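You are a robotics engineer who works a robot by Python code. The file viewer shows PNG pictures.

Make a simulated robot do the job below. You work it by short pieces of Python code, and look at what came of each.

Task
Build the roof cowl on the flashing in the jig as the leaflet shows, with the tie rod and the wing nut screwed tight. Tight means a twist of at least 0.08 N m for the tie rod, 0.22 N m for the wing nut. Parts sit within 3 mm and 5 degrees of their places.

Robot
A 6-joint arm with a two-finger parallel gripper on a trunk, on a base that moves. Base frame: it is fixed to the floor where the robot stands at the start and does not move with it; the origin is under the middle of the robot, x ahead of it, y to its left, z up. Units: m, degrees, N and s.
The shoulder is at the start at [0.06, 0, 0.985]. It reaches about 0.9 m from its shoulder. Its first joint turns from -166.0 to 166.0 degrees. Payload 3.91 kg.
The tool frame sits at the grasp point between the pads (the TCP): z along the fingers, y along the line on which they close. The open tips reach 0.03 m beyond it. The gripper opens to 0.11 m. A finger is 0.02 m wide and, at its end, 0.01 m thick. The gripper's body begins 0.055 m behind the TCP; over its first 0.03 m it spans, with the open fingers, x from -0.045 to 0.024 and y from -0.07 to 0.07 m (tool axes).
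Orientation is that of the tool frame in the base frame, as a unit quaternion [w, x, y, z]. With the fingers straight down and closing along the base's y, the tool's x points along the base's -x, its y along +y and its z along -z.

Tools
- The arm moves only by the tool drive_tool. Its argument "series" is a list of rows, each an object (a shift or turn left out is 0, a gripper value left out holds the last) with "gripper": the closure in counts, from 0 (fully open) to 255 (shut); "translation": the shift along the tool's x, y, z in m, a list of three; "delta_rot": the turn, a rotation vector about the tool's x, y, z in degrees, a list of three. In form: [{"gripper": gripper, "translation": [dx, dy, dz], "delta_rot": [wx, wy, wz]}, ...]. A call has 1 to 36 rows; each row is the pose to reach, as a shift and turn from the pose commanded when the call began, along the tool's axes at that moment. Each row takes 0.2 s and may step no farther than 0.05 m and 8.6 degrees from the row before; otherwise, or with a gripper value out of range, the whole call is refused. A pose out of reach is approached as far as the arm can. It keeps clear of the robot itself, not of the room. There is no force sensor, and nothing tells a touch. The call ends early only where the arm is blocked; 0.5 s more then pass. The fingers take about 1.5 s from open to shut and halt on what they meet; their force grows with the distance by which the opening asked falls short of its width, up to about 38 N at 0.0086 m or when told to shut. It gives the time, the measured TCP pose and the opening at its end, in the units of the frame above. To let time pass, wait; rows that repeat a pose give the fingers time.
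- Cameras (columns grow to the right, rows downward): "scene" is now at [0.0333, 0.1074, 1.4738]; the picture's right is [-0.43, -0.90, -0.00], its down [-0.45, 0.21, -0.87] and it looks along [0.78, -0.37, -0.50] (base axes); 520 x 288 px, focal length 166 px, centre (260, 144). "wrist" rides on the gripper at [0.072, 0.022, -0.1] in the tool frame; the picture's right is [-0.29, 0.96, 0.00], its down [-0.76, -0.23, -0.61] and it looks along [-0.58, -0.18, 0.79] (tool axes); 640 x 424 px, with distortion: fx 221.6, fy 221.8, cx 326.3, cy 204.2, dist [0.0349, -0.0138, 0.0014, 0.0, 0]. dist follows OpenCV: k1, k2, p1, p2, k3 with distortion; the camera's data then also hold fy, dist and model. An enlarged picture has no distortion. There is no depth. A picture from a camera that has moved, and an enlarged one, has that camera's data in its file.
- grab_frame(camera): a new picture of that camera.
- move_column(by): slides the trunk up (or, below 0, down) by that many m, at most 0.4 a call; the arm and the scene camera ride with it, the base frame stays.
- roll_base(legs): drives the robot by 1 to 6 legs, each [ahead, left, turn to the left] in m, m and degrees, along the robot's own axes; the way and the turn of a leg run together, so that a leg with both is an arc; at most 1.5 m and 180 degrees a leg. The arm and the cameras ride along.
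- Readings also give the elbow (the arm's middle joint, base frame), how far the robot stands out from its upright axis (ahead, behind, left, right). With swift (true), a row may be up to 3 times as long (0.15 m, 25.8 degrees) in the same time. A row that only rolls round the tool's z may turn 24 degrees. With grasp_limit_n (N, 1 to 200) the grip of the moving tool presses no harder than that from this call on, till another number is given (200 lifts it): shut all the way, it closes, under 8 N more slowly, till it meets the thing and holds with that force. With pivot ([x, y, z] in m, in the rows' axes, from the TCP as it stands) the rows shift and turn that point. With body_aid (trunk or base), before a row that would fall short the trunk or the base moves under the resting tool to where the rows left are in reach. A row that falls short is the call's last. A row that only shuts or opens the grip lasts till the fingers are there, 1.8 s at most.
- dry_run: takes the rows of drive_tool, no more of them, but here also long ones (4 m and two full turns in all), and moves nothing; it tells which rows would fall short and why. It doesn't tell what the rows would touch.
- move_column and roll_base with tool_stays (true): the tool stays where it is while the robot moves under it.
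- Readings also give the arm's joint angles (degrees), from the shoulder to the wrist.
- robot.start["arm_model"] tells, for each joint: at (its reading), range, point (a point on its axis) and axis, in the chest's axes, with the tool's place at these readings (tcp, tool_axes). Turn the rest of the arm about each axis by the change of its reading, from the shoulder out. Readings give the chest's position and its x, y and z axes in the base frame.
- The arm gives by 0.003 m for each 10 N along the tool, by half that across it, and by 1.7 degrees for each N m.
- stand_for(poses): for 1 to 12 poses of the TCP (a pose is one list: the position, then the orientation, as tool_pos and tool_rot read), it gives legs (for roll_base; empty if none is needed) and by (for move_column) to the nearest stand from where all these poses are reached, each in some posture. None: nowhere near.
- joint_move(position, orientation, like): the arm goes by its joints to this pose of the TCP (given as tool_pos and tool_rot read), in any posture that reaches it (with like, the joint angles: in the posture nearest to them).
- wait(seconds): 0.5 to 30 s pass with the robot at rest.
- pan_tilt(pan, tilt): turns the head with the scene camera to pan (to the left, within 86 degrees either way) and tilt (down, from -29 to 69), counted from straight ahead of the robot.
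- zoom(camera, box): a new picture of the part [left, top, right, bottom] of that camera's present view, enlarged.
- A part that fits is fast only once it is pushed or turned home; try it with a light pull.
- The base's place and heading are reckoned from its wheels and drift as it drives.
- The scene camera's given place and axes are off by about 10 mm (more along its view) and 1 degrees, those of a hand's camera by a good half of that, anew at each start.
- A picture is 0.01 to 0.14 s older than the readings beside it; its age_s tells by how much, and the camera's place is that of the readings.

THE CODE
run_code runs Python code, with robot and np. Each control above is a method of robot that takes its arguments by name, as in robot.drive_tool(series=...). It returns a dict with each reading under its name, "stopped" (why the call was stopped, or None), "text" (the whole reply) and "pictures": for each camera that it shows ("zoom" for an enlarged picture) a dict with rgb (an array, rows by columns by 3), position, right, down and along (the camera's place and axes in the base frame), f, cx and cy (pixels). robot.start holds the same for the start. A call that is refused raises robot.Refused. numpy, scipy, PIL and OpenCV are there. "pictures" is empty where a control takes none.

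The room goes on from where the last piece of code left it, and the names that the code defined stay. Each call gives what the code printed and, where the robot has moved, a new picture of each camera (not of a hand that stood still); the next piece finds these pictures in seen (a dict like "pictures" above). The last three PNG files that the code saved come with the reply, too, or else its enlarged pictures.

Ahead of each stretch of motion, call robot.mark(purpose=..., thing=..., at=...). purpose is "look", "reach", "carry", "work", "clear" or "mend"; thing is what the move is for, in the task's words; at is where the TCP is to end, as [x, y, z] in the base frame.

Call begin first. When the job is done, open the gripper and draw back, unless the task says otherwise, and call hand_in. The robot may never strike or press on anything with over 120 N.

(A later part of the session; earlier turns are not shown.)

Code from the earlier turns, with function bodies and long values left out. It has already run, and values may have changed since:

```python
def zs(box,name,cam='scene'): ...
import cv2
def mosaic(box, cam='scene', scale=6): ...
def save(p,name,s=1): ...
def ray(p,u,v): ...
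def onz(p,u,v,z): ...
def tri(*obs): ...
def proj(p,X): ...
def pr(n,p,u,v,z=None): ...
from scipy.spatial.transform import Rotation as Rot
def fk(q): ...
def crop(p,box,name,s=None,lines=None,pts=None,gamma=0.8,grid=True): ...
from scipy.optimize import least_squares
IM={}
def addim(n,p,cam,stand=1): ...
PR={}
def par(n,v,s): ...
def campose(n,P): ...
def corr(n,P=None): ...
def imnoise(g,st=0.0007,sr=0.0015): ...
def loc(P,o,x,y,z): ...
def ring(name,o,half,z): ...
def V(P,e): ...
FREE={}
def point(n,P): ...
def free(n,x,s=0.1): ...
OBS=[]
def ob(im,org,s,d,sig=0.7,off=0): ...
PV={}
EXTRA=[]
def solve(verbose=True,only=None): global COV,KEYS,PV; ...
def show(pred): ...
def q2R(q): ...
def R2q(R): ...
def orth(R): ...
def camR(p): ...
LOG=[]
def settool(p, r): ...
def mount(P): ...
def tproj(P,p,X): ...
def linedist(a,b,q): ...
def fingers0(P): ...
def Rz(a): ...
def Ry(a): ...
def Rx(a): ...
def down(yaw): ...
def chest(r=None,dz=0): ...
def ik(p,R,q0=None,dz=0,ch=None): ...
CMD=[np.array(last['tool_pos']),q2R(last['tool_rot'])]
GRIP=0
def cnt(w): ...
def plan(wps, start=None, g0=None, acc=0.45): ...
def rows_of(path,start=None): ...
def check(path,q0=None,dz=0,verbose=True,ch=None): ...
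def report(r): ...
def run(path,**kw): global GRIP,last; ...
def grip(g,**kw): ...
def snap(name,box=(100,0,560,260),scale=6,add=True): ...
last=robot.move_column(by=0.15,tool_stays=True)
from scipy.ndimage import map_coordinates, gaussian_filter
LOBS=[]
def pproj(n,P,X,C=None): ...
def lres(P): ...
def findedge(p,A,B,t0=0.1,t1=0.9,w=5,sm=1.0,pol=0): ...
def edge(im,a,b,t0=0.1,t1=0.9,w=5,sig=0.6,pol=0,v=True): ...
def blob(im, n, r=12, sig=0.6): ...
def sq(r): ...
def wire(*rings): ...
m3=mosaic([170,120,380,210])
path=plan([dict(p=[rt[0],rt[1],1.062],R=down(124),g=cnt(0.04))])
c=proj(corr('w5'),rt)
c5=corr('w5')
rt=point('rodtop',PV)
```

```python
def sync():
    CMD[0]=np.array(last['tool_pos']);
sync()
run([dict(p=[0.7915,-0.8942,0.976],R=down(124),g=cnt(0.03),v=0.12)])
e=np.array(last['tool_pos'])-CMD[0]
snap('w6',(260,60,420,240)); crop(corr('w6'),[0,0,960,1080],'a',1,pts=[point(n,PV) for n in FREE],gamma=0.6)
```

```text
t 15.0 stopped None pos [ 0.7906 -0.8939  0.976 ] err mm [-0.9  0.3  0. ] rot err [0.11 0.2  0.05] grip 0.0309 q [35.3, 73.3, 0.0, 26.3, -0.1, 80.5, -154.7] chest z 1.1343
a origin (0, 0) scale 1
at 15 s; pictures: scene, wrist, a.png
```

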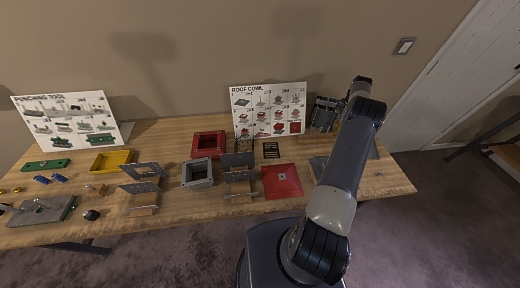

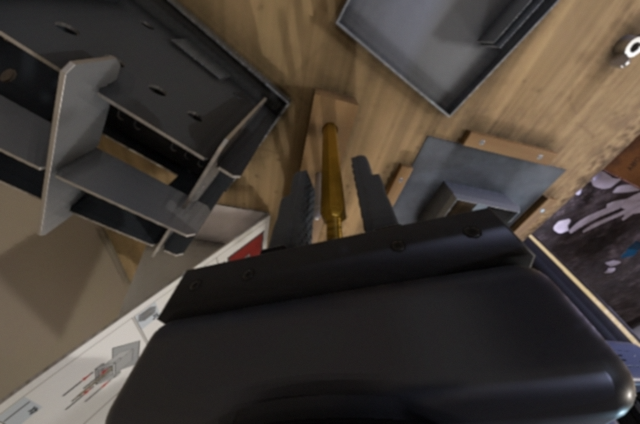

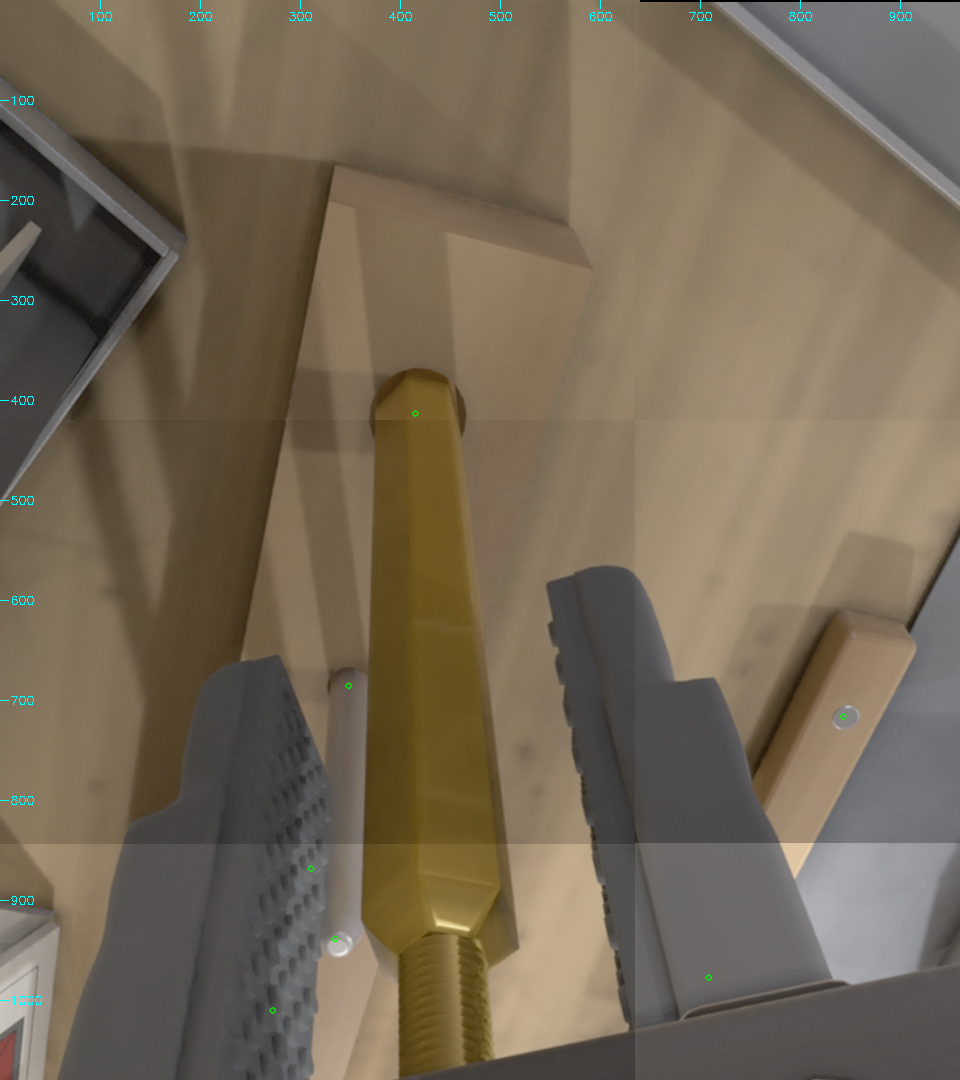

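```python
ob('w6',(0,0),1,{'rodbase':(418,415),'pt3':(339,943),'sf2':(845,717),'pb3':(348,688)},1.5)
grip(255)
assert 0.009<last['grip_width']<0.016
robot.mark(purpose='carry',thing='tie rod',at=[0.566,-0.82,1.014])
F=point('stud.c',PV)
path=plan([dict(p=CMD[0]+[0,0,0.072],v=0.1,b=0.025),dict(p=[F[0],F[1],1.044],v=0.2)]);check(path)
run(path)
snap('w7',(200,20,480,240)); crop(corr('w7'),[0,0,1680,1320],'a',0.8,pts=[point(n,PV) for n in FREE],lines=wire('plate','ctop','cross'),gamma=0.6)
m4=mosaic([290,130,376,200]); crop(m4,[0,0,516,420],'b',2)
```

```text
t 15.8 stopped None pos [ 0.7908 -0.8942  0.976 ] err mm [-0.7  0.   0. ] rot err [0.11 0.2  0.05] grip 0.0147 q [35.3, 73.4, 0.0, 26.1, 0.0, 80.6, -154.8] chest z 1.1343
rows 11 bad [] end q [  42.   33.    0.   90.    0.   57. -162.] max step [ 1.  8.  0. 15.  0.  7.  1.]
t 18.6 stopped None pos [ 0.5638 -0.8213  1.0462] err mm [-2.  -1.5  2.2] rot err [-0.05  0.15 -0.05] grip 0.0146 q [42.2, 32.5, 0.0, 90.3, -0.1, 57.3, -161.6] chest z 1.1331
a origin (0, 0) scale 0.8
b origin (0, 0) scale 2
at 19 s; pictures: scene, wrist, a.png, b.png
```

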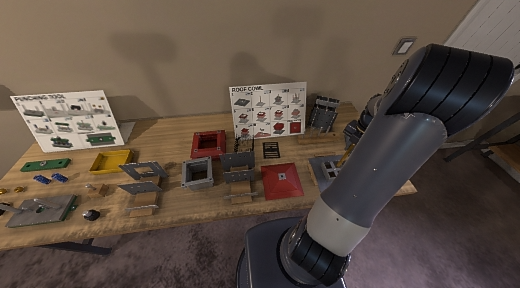

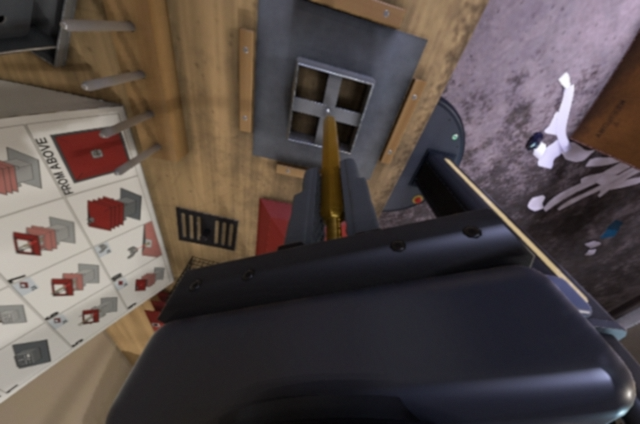

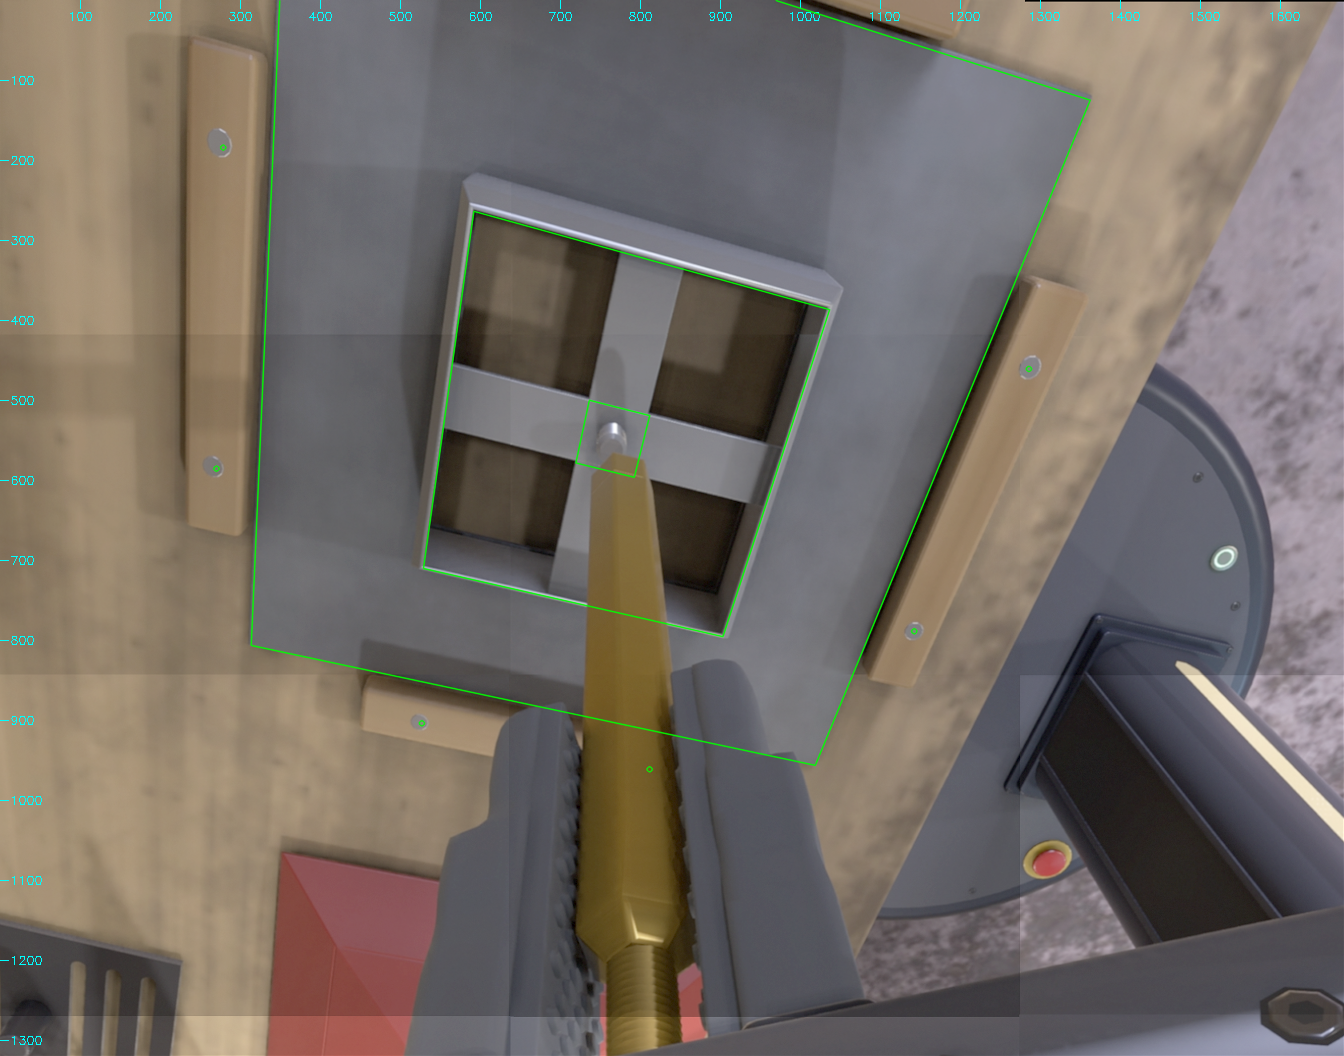

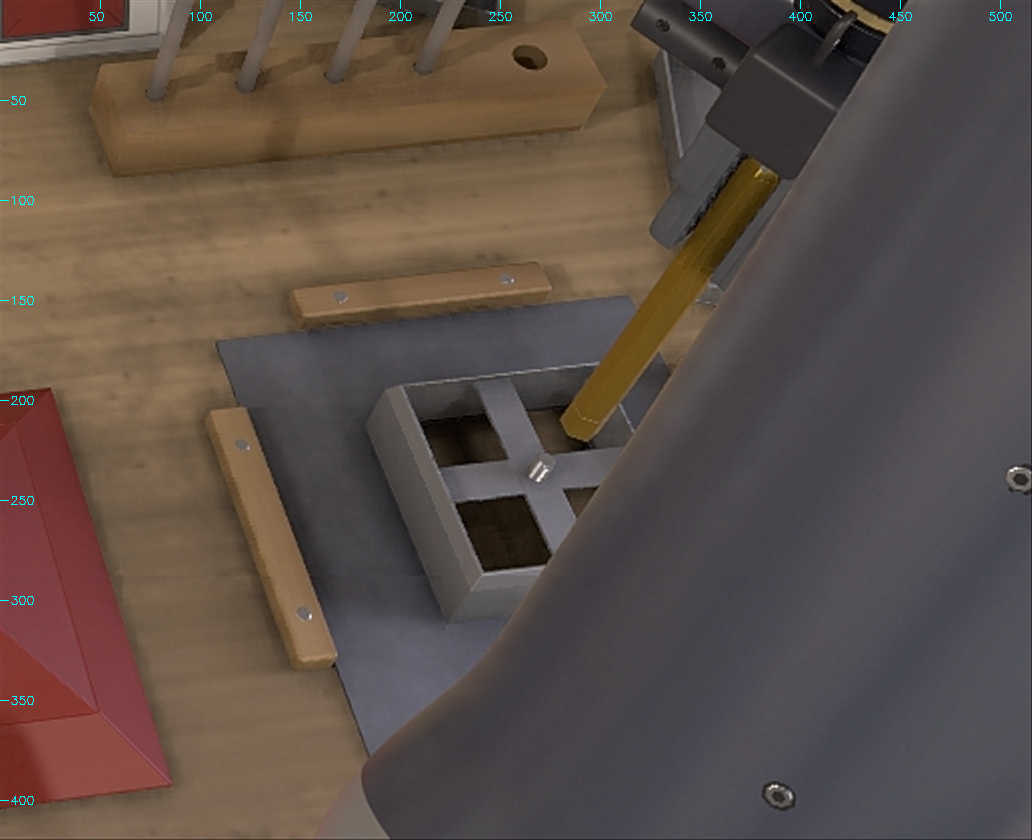

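```python
print(np.array(LOG)[-2:])
addim('m4',m4,'s');imnoise('m4',0.001,0.0015)
imnoise('w7',0.0008,0.001)
for n in('sn1','sn2','sl1','sf1','sf2'): blob('w7',n,26,1.0)
for n in('sl1','sl2','sf1','sf2'): blob('m4',n,7,0.5)
solve()
for a,b,t0,t1 in[('plate.nr','plate.nl',0.02,0.2),('plate.fr','plate.nr',0.8,0.98),('plate.fl','plate.fr',0.02,0.2),('plate.nl','plate.fl',0.8,0.98)]: edge('w7',a,b,t0,t1,w=6,sig=1)
crop(corr('w7'),[680,460,880,660],'a',5,lines=wire('cross'),pts=[point('stud.c',PV)],gamma=0.8)
crop(corr('m4'),[240,170,330,260],'b',11,lines=wire('cross','ctop'),pts=[point('stud.c',PV)],gamma=0.8)
print([PV[f'w7_t{i}'] for i in range(3)])
```

```text
[[ 0.0708  0.0207 -0.0986 -0.0386  0.0354  0.038 ]
 [ 0.0704  0.0221 -0.0971  0.0453  0.0332 -0.0022]]
  blob w7 sn1 [-0.2 -0.3] 415
  blob w7 sn2 [ 1.6 -2. ] 636
  blob w7 sl1 [-2.4 -1.5] 334
  blob w7 sf1 [-3.7 -2.6] 519
  blob w7 sf2 [-4.4 -6.1] 844
  blob m4 sl1 [-0.1  0.4] 33
  blob m4 sl2 [-0.5  0.2] 37
  blob m4 sf1 [0.1 0.2] 27
  blob m4 sf2 [-0.3  0.1] 29
rms 0.5680285548190839
  w7 plate.nr-plate.nl off -1.5 inl 1.00 str 8.2 True
  w7 plate.fr-plate.nr off -0.6 inl 1.00 str 12.4 True
  w7 plate.fl-plate.fr off 1.3 inl 1.00 str 9.4 True
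  w7 plate.nl-plate.fl off -0.3 inl 1.00 str 6.5 True
a origin (680, 460) scale 5
b origin (240, 170) scale 11
[np.float64(-0.0002962743943542437), np.float64(0.000458401858087948), np.float64(-0.0008702170656850989)]
at 19 s; pictures: a.png, b.png
```

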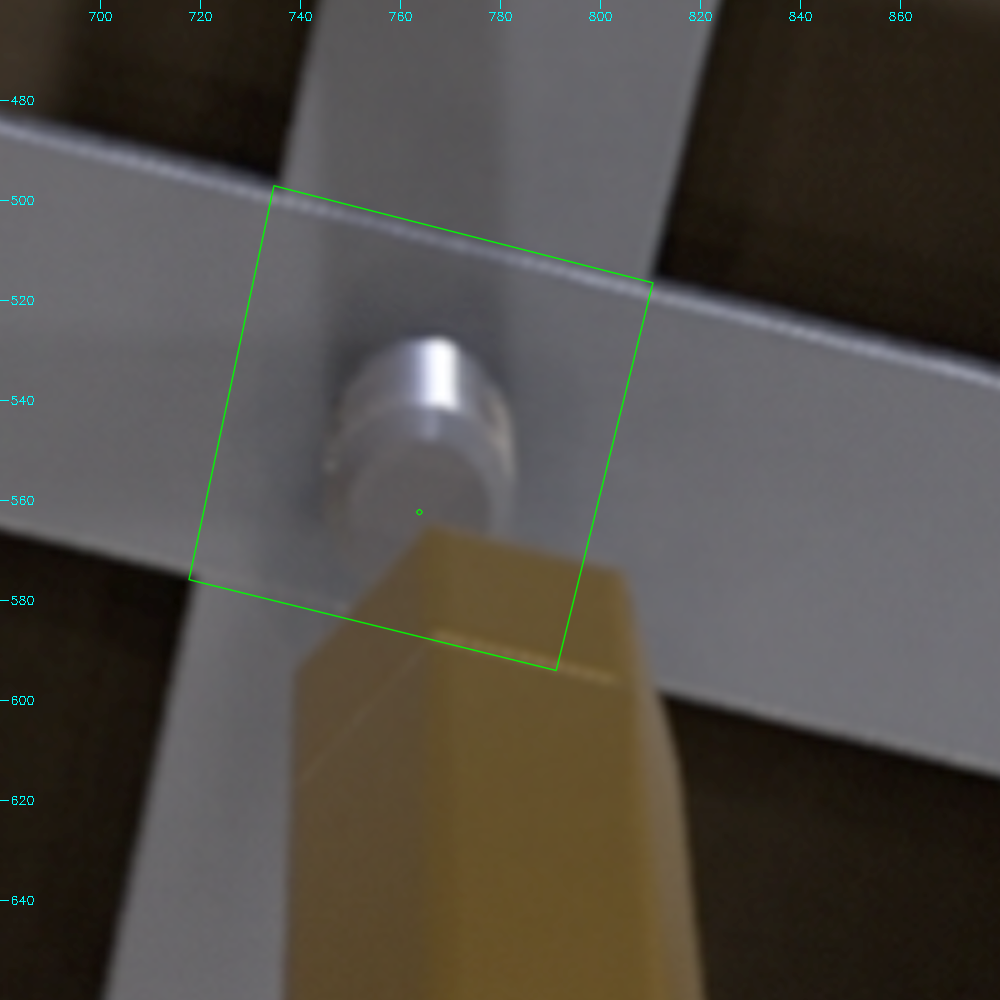

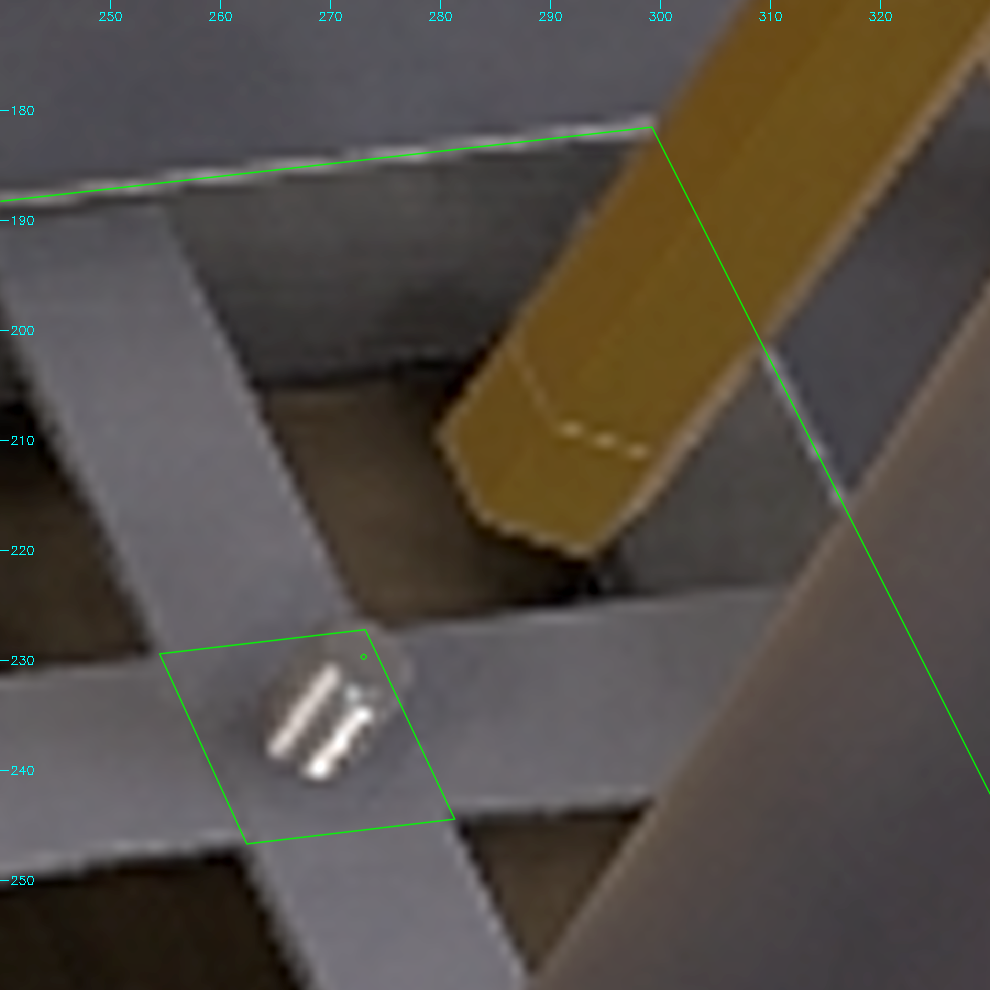

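```python
solve(False)
c7=corr('w7');c4=corr('m4')
ob_=[(c7,304,680+428/5,460+528/5,1),(c7,4,680+296/5,460+672/5,1),(c7,244,680+622/5,460+570/5,1),(c7,184,680+678/5,460+755/5,3),
(c4,64,240+437/11,170+435/11,.5),(c4,124,240+480/11,170+520/11,.5),(c4,184,240+590/11,170+556/11,.5)]
def f(x): return np.concatenate([(proj(c,x[:3]+x[4]*np.array([np.cos(np.radians(a+x[3])),np.sin(np.radians(a+x[3])),0]))-[u,v])/s for c,a,u,v,s in ob_])
s=least_squares(f,np.array([.564,-.821,.89,0,.0075]),x_scale=[1e-3,1e-3,1e-3,1,1e-3]);print(s.x,s.fun)
F=point('stud.c',PV);print('stud',F,'end-stud',s.x[:3]-F,'tcp',last['tool_pos'],[PV[f'w7_t{i}'] for i in range(3)],[PV[f'w7_r{i}'] for i in range(3)])
rodend=s.x[:3]
```

```text
[ 0.564  -0.8214  0.8926  0.5564  0.0074] [ 0.1694 -0.5924 -0.1998  0.3519 -0.1901  0.1814 -0.263   0.5201  0.4315
  0.0728  0.4405  0.4418 -0.4265 -0.0507]
stud [ 0.5659 -0.82    0.8621] end-stud [-0.0019 -0.0014  0.0305] tcp [0.5638, -0.8213, 1.0462] [np.float64(-0.0002632699767698833), np.float64(0.0004731868280753188), np.float64(-0.0009453909580072518)] [np.float64(0.00017253009448785862), np.float64(-4.2092252197773e-05), np.float64(0.0004015251881832673)]
at 19 s; pictures: none, as the robot has not moved
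```

```python
run([dict(p=CMD[0]+[0.0019,0.0014,-0.0275],v=0.06)])
def look_rod(k):
    w=snap('w%d'%k,(230,20,440,200)); imnoise('w%d'%k,0.0008,0.001)
    for n in('sn1','sn2','sl1','sf1','sf2','sl2','sr1','sr2'):
        c=pproj('w%d'%k,PV,point(n,PV))
        if 30<c[0]<1230 and 30<c[1]<800: blob('w%d'%k,n,28,1.0)
    return w
w8=snap('w8',(200,20,480,240)); imnoise('w8',0.0008,0.001)
for n in('sn1','sn2','sf1','sf2'): blob('w8',n,28,1.0)
solve(False)
m5=mosaic([290,130,376,200]); addim('m5',m5,'s'); m5['grp']='m4'
def hexl(c,a0,r=0.0074): 
    P=[c+r*np.array([np.cos(np.radians(a0+60*i)),np.sin(np.radians(a0+60*i)),0]) for i in range(7)]
    return list(zip(P[:-1],P[1:]))
tgt=np.r_[point('stud.c',PV)[:2],last['tool_pos'][2]-0.1536]
c=proj(corr('w8'),tgt);crop(corr('w8'),[c[0]-100,c[1]-100,c[0]+100,c[1]+100],'a',4,lines=wire('cross')+hexl(tgt,4.5))
crop(corr('m5'),[240,180,320,260],'b',10,lines=wire('cross','ctop')+hexl(tgt,4.5))
print([PV[f'w8_t{i}'] for i in range(3)],LOG[-1])
```

```text
t 19.6 stopped None pos [ 0.5656 -0.8188  1.0179] err mm [-2.1 -0.4  1.4] rot err [ 0.11  0.2  -0.05] grip 0.0146 q [41.9, 35.5, 0.0, 91.2, -0.1, 53.4, -161.2] chest z 1.1331
  blob w8 sn1 [0.9 4.7] 460
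  blob w8 sn2 [0.9 6.1] 726
  blob w8 sf1 [4.9 5.3] 597
  blob w8 sf2 [5.8 8.1] 1002
a origin (681, 504) scale 4
b origin (240, 180) scale 10
[np.float64(0.0006388127036554268), np.float64(-0.0007190103453514219), np.float64(0.0002342165012982704)] [ 0.0711  0.0211 -0.0997 -0.0246  0.1339 -0.0919]
at 20 s; pictures: scene, wrist, a.png, b.png
```

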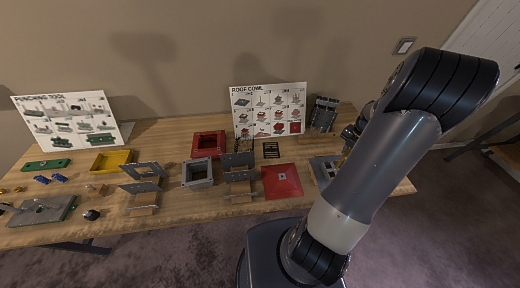

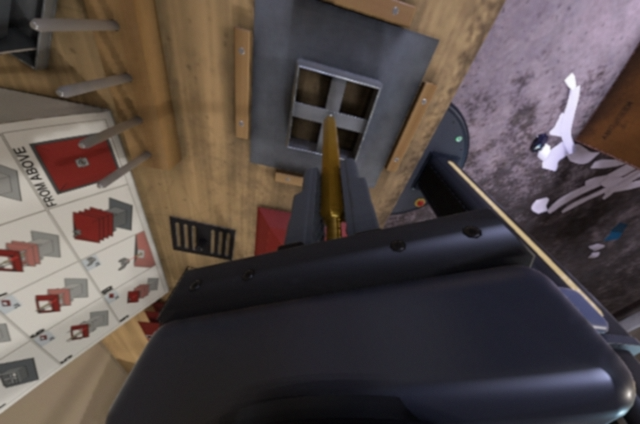

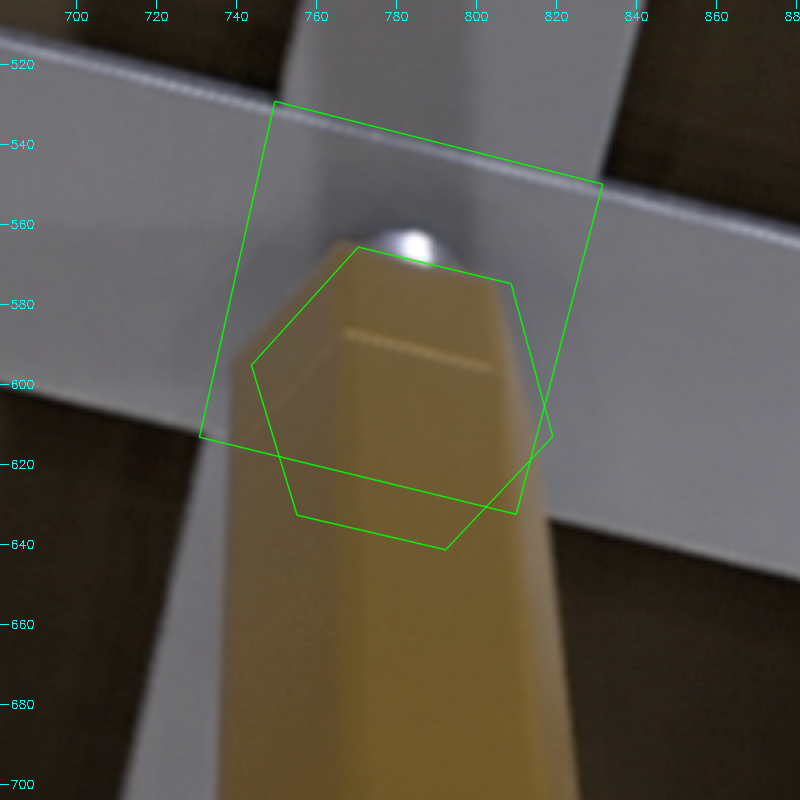

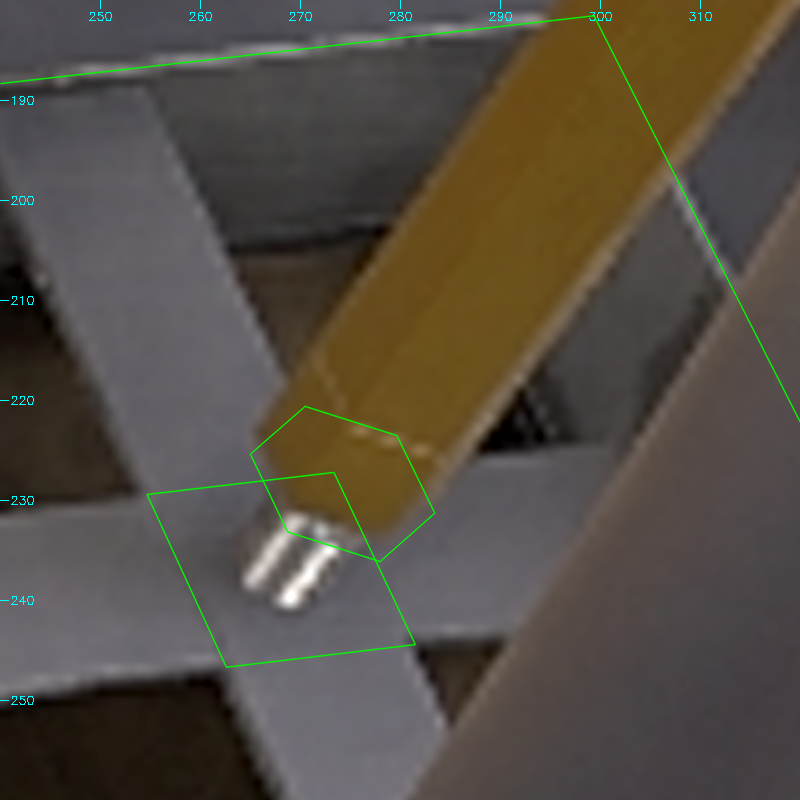

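```python
c8=corr('w8');c5=corr('m5')
ob_=[(c8,304,680+428/5,460+528/5-0.5,1),(c8,4,680+296/5,460+672/5,1),(c8,244,680+622/5,460+570/5,1),
(c5,64,240+253/10,180+428/10,.5),(c5,184,240+385/10,180+540/10,.5)]
def f(x): return np.concatenate([(proj(c,x[:3]+0.0074*np.array([np.cos(np.radians(a+0.5)),np.sin(np.radians(a+0.5)),0]))-[u,v])/s for c,a,u,v,s in ob_])
s=least_squares(f,np.array([.564,-.821,.87]),x_scale=1e-3);print(s.x,s.fun,s.x-point('stud.c',PV),CMD[0],s.x-rodend)
```

```text
[ 0.5668 -0.8202  0.8659] [ 0.0727 -0.1907 -0.3589  0.2446 -0.2581  0.1392  0.6328  0.8792  0.2
 -0.0444] [ 0.001  -0.0003  0.0039] [ 0.5677 -0.8184  1.0165] [ 0.0028  0.0012 -0.0266]
at 20 s; pictures: none, as the robot has not moved
```

```python
run([dict(p=CMD[0]+[-0.0008,0.0002,-0.002],v=0.02,b=0.001),dict(p=CMD[0]+[-0.0008,0.0002,-0.0075],v=0.015)])
def rodview(name='b',z=None,a0=4.5):
    m=mosaic([290,130,376,200]); addim('mt',m,'s'); m['grp']='m4'
    F=point('stud.c',PV)
    crop(corr('mt'),[240,180,320,260],name,9,lines=hexl(np.r_[F[:2],z or F[2]],a0)+hexl(np.r_[F[:2],point('cross.c',PV)[2]],a0))
    return m
m6=rodview()
w9=snap('w9',(200,20,480,240)); imnoise('w9',0.0008,0.001)
for n in('sn1','sn2','sf1','sf2'): blob('w9',n,28,1.0)
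solve(False)
tgt=np.r_[point('stud.c',PV)[:2],0.8584]
c=proj(corr('w9'),tgt);crop(corr('w9'),[c[0]-100,c[1]-100,c[0]+100,c[1]+100],'a',4,lines=wire('cross')+hexl(tgt,4.5))
```

```text
t 20.5 stopped None pos [ 0.5654 -0.8181  1.0092] err mm [-1.5  0.1  0.2] rot err [-0.05  0.15 -0.05] grip 0.0146 q [41.9, 36.2, 0.0, 91.7, -0.1, 52.1, -161.2] chest z 1.1331
b origin (240, 180) scale 9
  blob w9 sn1 [-1.8  2.1] 479
  blob w9 sn2 [-2.6  4.2] 759
  blob w9 sf1 [3.1 3. ] 616
  blob w9 sf2 [3.7 6.3] 1057
a origin (679, 505) scale 4
at 21 s; pictures: scene, wrist, b.png, a.png
```

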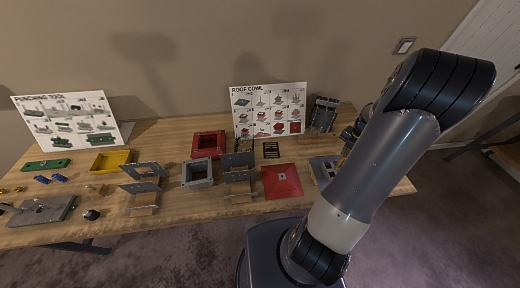

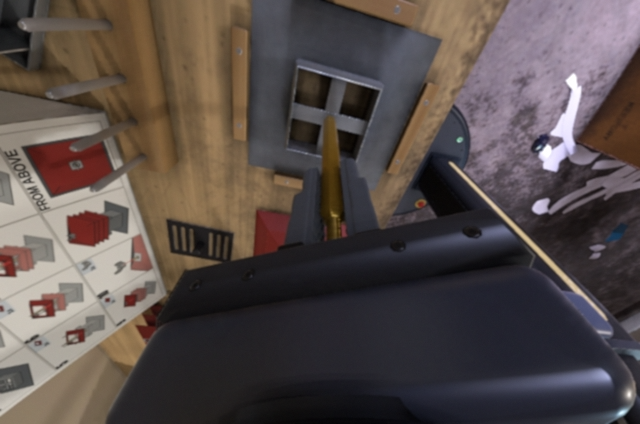

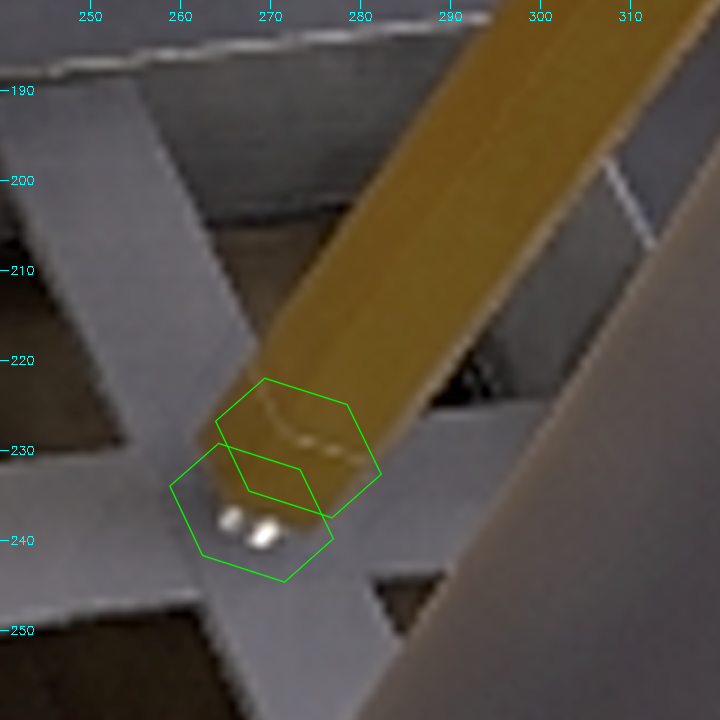

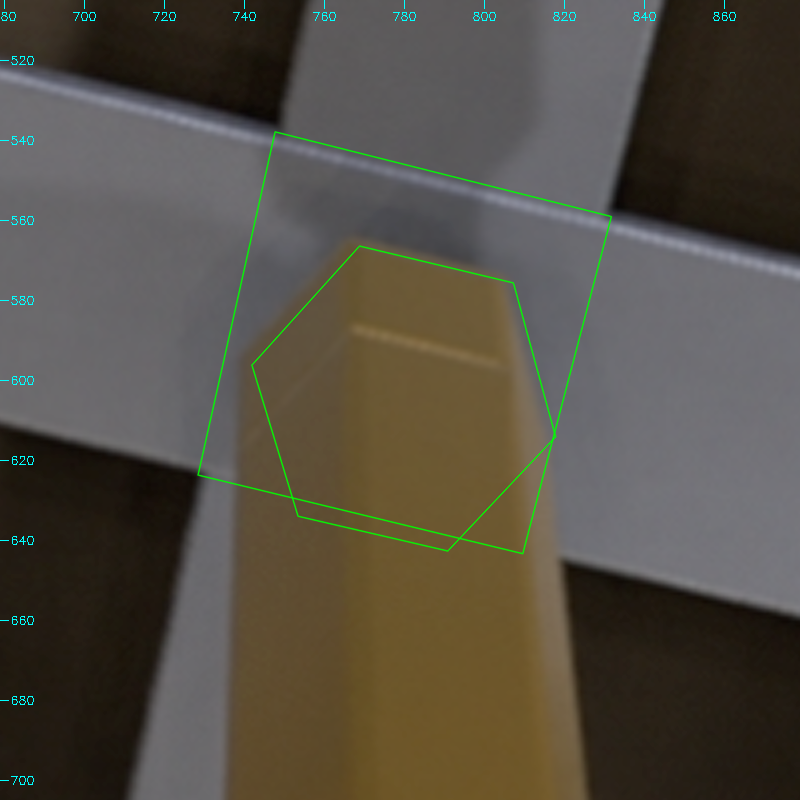

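```python
robot.mark(purpose='work',thing='tie rod',at=[0.566,-0.82,1.003])
run([dict(p=CMD[0]+[0,0,-0.003],v=0.015)])
def rodh(a0=4.5,name='b'):
    # height of the rod's end from the scene picture
    m=mosaic([290,130,376,200]); addim('mt',m,'s'); m['grp']='m4'; c=corr('mt'); F=point('stud.c',PV)
    im=m['rgb'].astype(float); k=gaussian_filter((im[...,0]+im[...,1])/2-im[...,2],0.5)
    out=[]
    for a in (94,124,154):
        zs=np.arange(0.845,0.875,0.0001); X=np.c_[np.full(len(zs),F[0]+0.0066*np.cos(np.radians(a))),np.full(len(zs),F[1]+0.0066*np.sin(np.radians(a))),zs]
        uv=proj(c,X); pr_=map_coordinates(k,[uv[:,1],uv[:,0]],order=1); hi=np.median(pr_[-60:]); i=np.where(pr_<hi/2)[0]
        out.append(zs[i.max()] if len(i) else np.nan)
    crop(c,[240,180,320,260],name,7,lines=hexl(np.r_[F[:2],point('cross.c',PV)[2]],a0))
    print('rod end z',np.round(out,4),'cross',point('cross.c',PV)[2].round(4)); return m
m7=rodh()
```

```text
t 21.1 stopped None pos [ 0.5649 -0.8193  1.0077] err mm [-2.  -1.1  1.7] rot err [0.21 0.15 0.05] grip 0.0146 q [42.0, 36.5, 0.0, 91.7, 0.1, 51.9, -161.4] chest z 1.1331
b origin (240, 180) scale 7
rod end z [0.8556 0.8552 0.8565] cross 0.85
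at 21 s; pictures: scene, wrist, b.png
```

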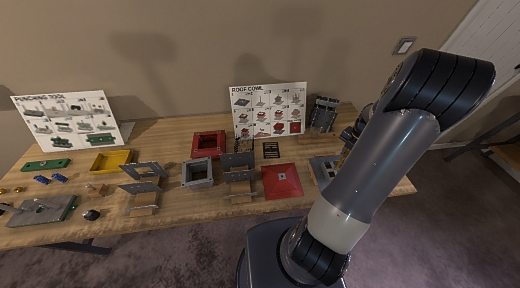

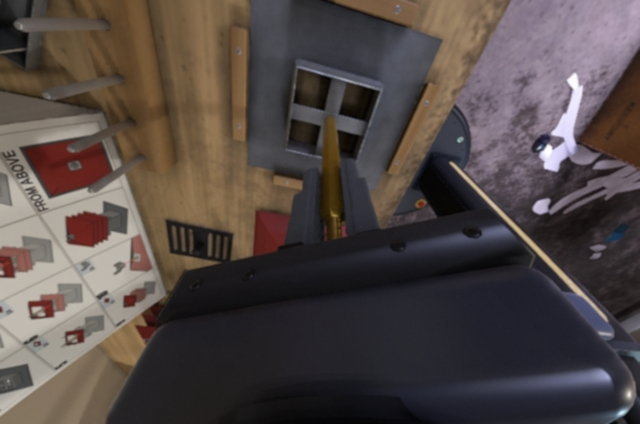

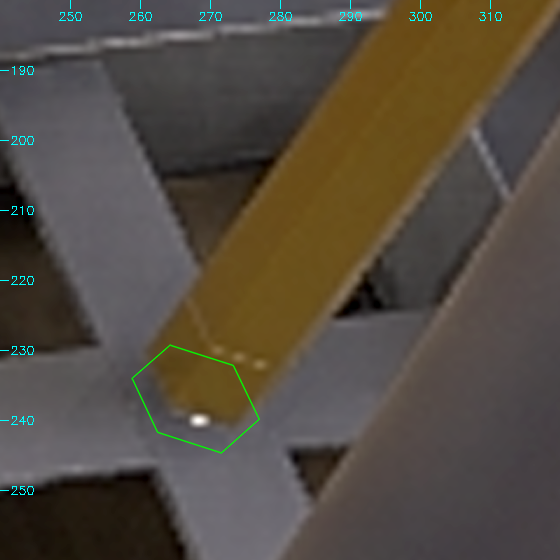

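```python
SCR=['sn1','sn2','sl1','sl2','sr1','sr2','sf1','sf2']
def hidden(p,uv,gw):
    # rough mask of gripper body and fingers in a wrist picture
    x=(uv[0]-p['cx'])/p['f'];y=(uv[1]-p['cy'])/p['f']
    if y>0.14-0.19*x-0.02: return True
    o,R=mount(PV);d=R@np.array([x,y,1.])
    for z in np.linspace(-0.05,0.034,30):
        X=o+d*(z-o[2])/d[2]
        if abs(X[0])<0.014 and gw/2-0.004<abs(X[1])<gw/2+0.022: return True
    return False
def locate(name,pts=None,v=True,box=(130,0,560,240)):
    p=snap(name,box); imnoise(name,0.0015,0.0015); use=[]
    for n in pts or SCR:
        X=point(n,PV);c=pproj(name,PV,X);o,R=campose(name,PV);dep=(X-o)@R[:,2]
        r=int(0.0048*p['f']/dep*1.2)+4
        if dep>0 and r+3<c[0]<p['rgb'].shape[1]-r-3 and r+3<c[1]<p['rgb'].shape[0]-r-3 and not hidden(p,c,p['gw']):
            import io,contextlib
            with contextlib.redirect_stdout(io.StringIO()): blob(name,n,r,0.8)
            use.append(n)
    return tcp_of(name,v,use)
def tcp_of(name,v=True,use=None):
    global PV
    p=IM[name][0];keys=[f'{name}_t{i}' for i in range(3)]+[f'{name}_r{i}' for i in range(3)];sg=np.array([PR[k][1] for k in keys])
    O=[(point(o[1],PV),np.array(o[2:4]),o[4]) for o in OBS if o[0]==name]
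    Lo=[(point(o[1],PV),point(o[2],PV),o[3],o[4]) for o in LOBS if o[0]==name]
    def f(x):
        P={**PV,**dict(zip(keys,x*sg))};C=campose(name,P)
        return np.concatenate([(pproj(name,P,X,C)-uv)/s for X,uv,s in O]+[[linedist(pproj(name,P,A,C),pproj(name,P,B,C),uv)/s for A,B,uv,s in Lo]]+[x])
    s=least_squares(f,np.zeros(6),loss='soft_l1',f_scale=2);PV={**PV,**dict(zip(keys,s.x*sg))}
    o,R=campose(name,PV);mo,mR=mount(PV);Rt=R@mR.T;t=o-Rt@mo
    if v: print(name,'tcp by picture',t,'minus cmd mm',((t-CMD[0])*1000).round(1),'rot',np.degrees(Rot.from_matrix(Rt@CMD[1].T).as_rotvec()).round(2),use,'res',np.abs(s.fun[:-6]).max().round(1) if len(s.fun)>6 else None)
    return t,Rt
for n in('w7','w8','w9'): tcp_of(n)
locate('w10');
```

```text
w7 tcp by picture [ 0.5632 -0.8205  1.045 ] minus cmd mm [-3.7 -2.3 39. ] rot [-0.03  0.13 -0.03] None res 0.6
w8 tcp by picture [ 0.5662 -0.8194  1.018 ] minus cmd mm [-0.8 -1.2 12. ] rot [ 0.03  0.16 -0.  ] None res 0.2
w9 tcp by picture [ 0.5656 -0.8188  1.01  ] minus cmd mm [-1.3 -0.6  4. ] rot [-0.07  0.14 -0.01] None res 0.3
w10 tcp by picture [ 0.5653 -0.8195  1.0077] minus cmd mm [-1.6 -1.2  1.7] rot [0.16 0.13 0.03] ['sn1', 'sn2', 'sr2', 'sf1', 'sf2'] res 0.4
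at 21 s; pictures: 230_zoom.png, 231_zoom.png, 232_zoom.png
```

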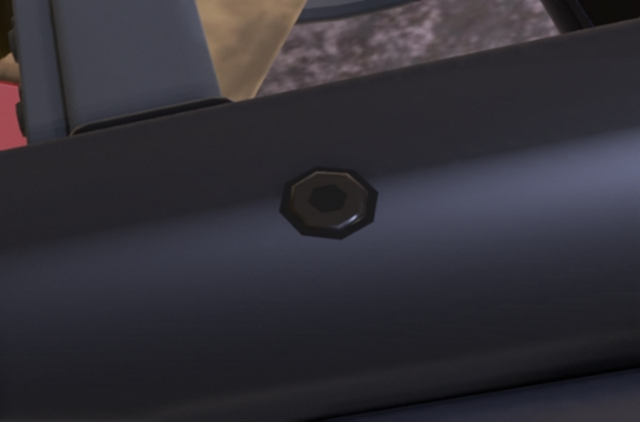

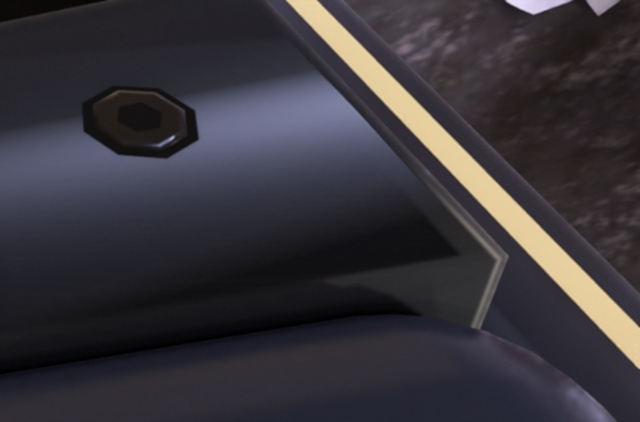

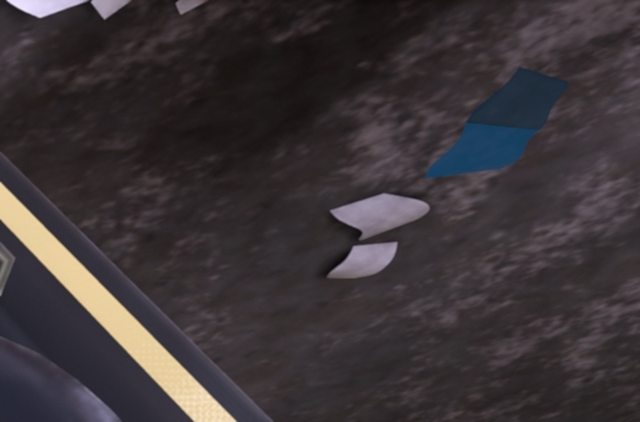

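```python
def roll_rows(deg,mx=23.5,ramp=(8,16),endramp=None):
    endramp=ramp[::-1] if endramp is None else endramp
    a=abs(deg);base=sum(ramp)+sum(endramp)
    if a<=base+5: n=max(1,int(np.ceil(a/10)));inc=[a/n]*n
    else:
        n=int(np.ceil((a-base)/mx));inc=list(ramp)+[(a-base)/n]*n+list(endramp)
    return np.sign(deg)*np.cumsum(inc)
def roll(deg,g=None,dz=0,pre=None,**kw):
    # optional first row along the tool's z, then pure rolls
    global last,GRIP
    g=GRIP if g is None else g; rows=[]
    if dz: rows.append(dict(gripper=g,translation=[0,0,dz],delta_rot=[0,0,0]))
    rr=kw.pop('rr',{})
    rows+=[dict(gripper=g,translation=[0,0,dz],delta_rot=[0,0,float(a)]) for a in roll_rows(deg,**rr)]
    last=robot.drive_tool(series=rows,**kw);GRIP=g
    CMD[0]=CMD[0]+CMD[1][:,2]*dz;CMD[1]=CMD[1]@Rz(deg)
    report(last)
    if last['stopped']: print(last['text']);raise RuntimeError('stopped')
roll(300,dz=0.002)
locate('w11');m8=rodh()
tgt=np.r_[point('stud.c',PV)[:2],0.854]
c=proj(corr('w11'),tgt);crop(corr('w11'),[c[0]-250,c[1]-150,c[0]+250,c[1]+700],'a',1.2,lines=wire('cross')+hexl(tgt,4.5))
```

```text
t 24.7 stopped None pos [ 0.5653 -0.819   1.0064] err mm [-1.6 -0.8  2.4] rot err [-0.01  0.23  0.13] grip 0.0146 q [42.0, 36.7, 0.0, 91.7, -0.1, 51.8, 138.6] chest z 1.1331
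w11 tcp by picture [ 0.5652 -0.8192  1.0066] minus cmd mm [-1.7 -0.9  2.6] rot [-0.01  0.22  0.2 ] ['sl1', 'sl2', 'sr1', 'sr2', 'sf1'] res 0.4
b origin (240, 180) scale 7
rod end z [0.8529 0.8535 0.8548] cross 0.85
a origin (945, 567) scale 1.2
at 25 s; pictures: scene, wrist, b.png, a.png
```

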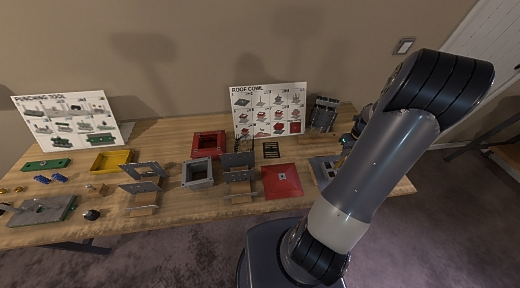

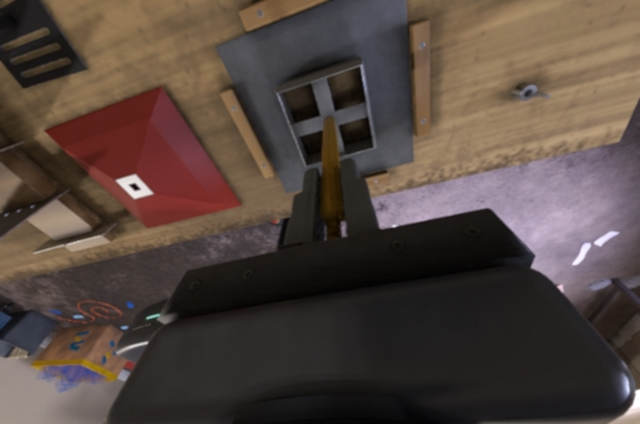

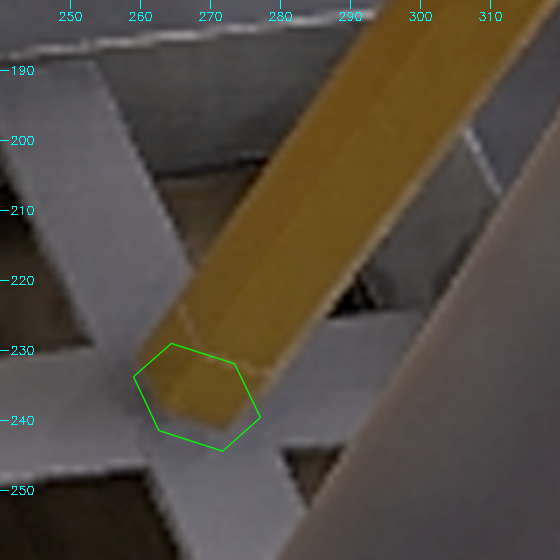

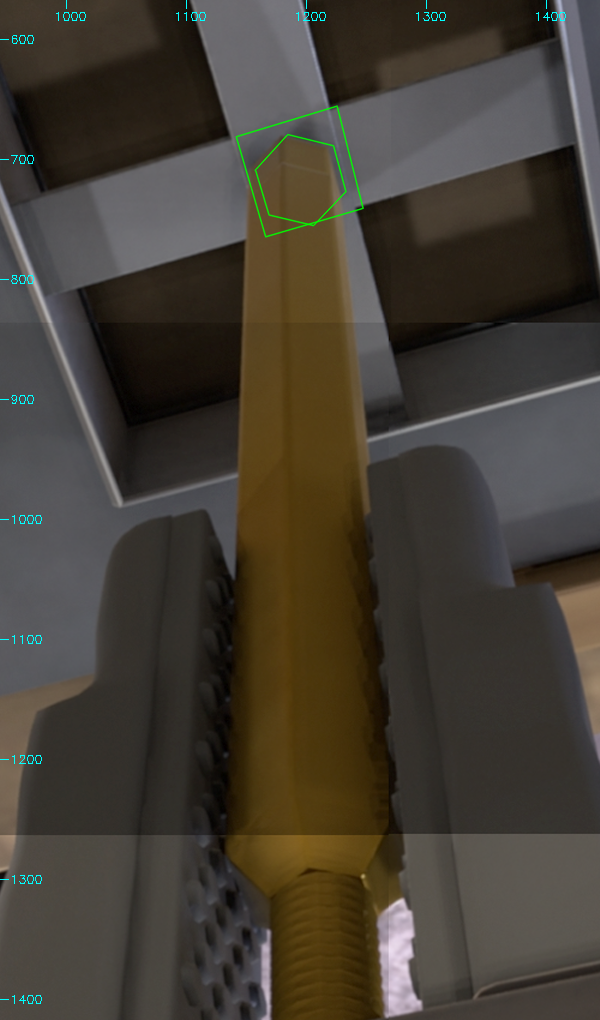

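```python
def stroke(deg=300,back=300,gopen=cnt(0.027),force=20,dz=0.0,**kw):
    global last,GRIP
    Z=[0,0,dz];rows=[dict(gripper=gopen,translation=[0,0,0],delta_rot=[0,0,0])]
    rows+=[dict(gripper=gopen,translation=[0,0,0],delta_rot=[0,0,float(a)]) for a in roll_rows(-back,ramp=(12,))]
    rows+=[dict(gripper=255,translation=[0,0,0],delta_rot=[0,0,-back])]
    if dz: rows+=[dict(gripper=255,translation=Z,delta_rot=[0,0,-back])]
    rows+=[dict(gripper=255,translation=Z,delta_rot=[0,0,float(a-back)]) for a in roll_rows(deg,ramp=(12,),**kw)]
    last=robot.drive_tool(series=rows,grasp_limit_n=force);GRIP=255
    CMD[0]=CMD[0]+CMD[1][:,2]*dz;CMD[1]=CMD[1]@Rz(deg-back);report(last)
    if last['stopped']: print(last['text']);raise RuntimeError('stopped')
stroke()
locate('w12');m8=rodh()
c=proj(corr('w12'),tgt);crop(corr('w12'),[c[0]-250,c[1]-150,c[0]+250,c[1]+700],'a',1.2,lines=wire('cross')+hexl(tgt,4.5))
```

```text
t 32.4 stopped None pos [ 0.5653 -0.8181  1.0032] err mm [-1.6  0.1 -0.8] rot err [-0.12  0.11 -0.33] grip 0.0142 q [41.8, 36.9, 0.0, 92.0, -0.2, 51.1, 139.1] chest z 1.1331
w12 tcp by picture [ 0.566  -0.8188  1.0033] minus cmd mm [-1.  -0.5 -0.7] rot [-0.09  0.11 -0.23] ['sl1', 'sl2', 'sr1', 'sr2', 'sf1'] res 0.3
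b origin (240, 180) scale 7
rod end z [0.8519 0.8527 0.854 ] cross 0.85
a origin (947, 577) scale 1.2
at 32 s; pictures: scene, wrist, b.png, a.png
```

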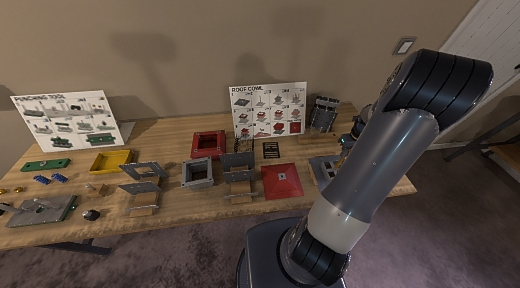

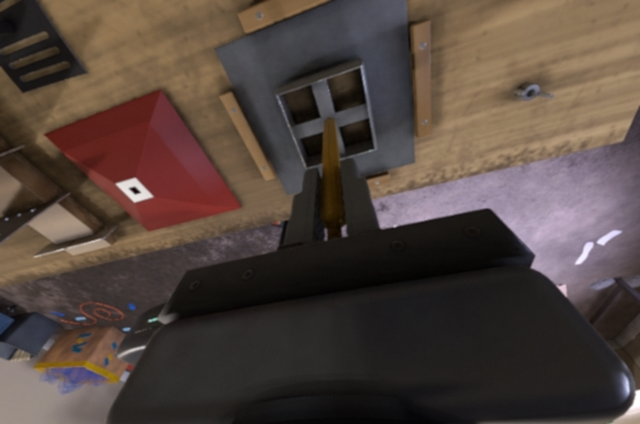

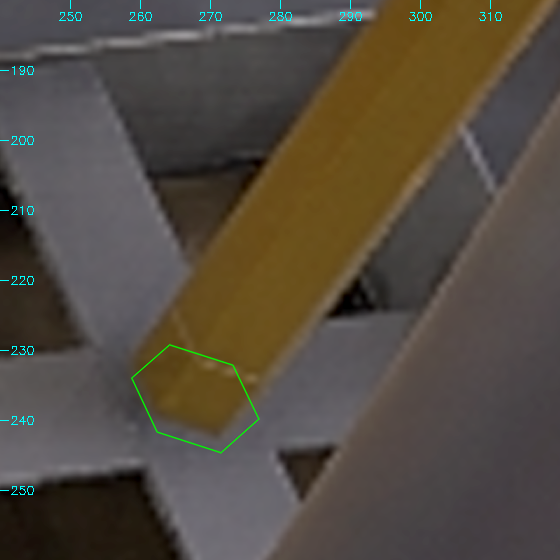

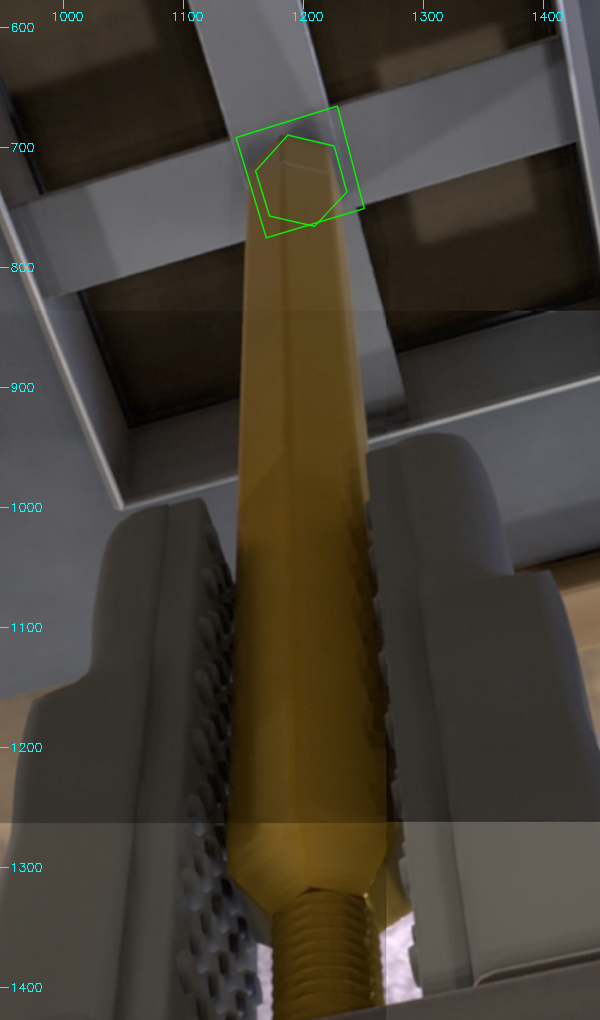

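```python
def rodcheck(k):
    locate(k);rodh()
    c=proj(corr(k),tgt);crop(corr(k),[c[0]-250,c[1]-150,c[0]+250,c[1]+700],'a',1.2,lines=wire('cross','ctop')+hexl(tgt,4.5))
stroke(); rodh()
stroke(); rodcheck('w13')
```

```text
t 40.0 stopped None pos [ 0.5654 -0.8183  1.0036] err mm [-1.5 -0.1 -0.4] rot err [ 0.   -0.11  0.01] grip 0.0142 q [42.0, 36.9, 0.0, 91.9, 0.1, 51.1, 138.5] chest z 1.1331
b origin (240, 180) scale 7
rod end z [0.8511 0.8516 0.8529] cross 0.85
t 47.6 stopped None pos [ 0.5653 -0.8182  1.0033] err mm [-1.6  0.  -0.7] rot err [ 0.   0.  -0.1] grip 0.0142 q [41.9, 37.0, 0.0, 91.9, 0.0, 51.0, 138.8] chest z 1.1331
w13 tcp by picture [ 0.566  -0.819   1.0034] minus cmd mm [-0.9 -0.7 -0.6] rot [-0.02 -0.01 -0.02] ['sl1', 'sl2', 'sr1', 'sr2', 'sf1'] res 0.4
b origin (240, 180) scale 7
rod end z [0.8502 0.8508 0.852 ] cross 0.85
a origin (947, 579) scale 1.2
at 48 s; pictures: scene, wrist, b.png, a.png
```

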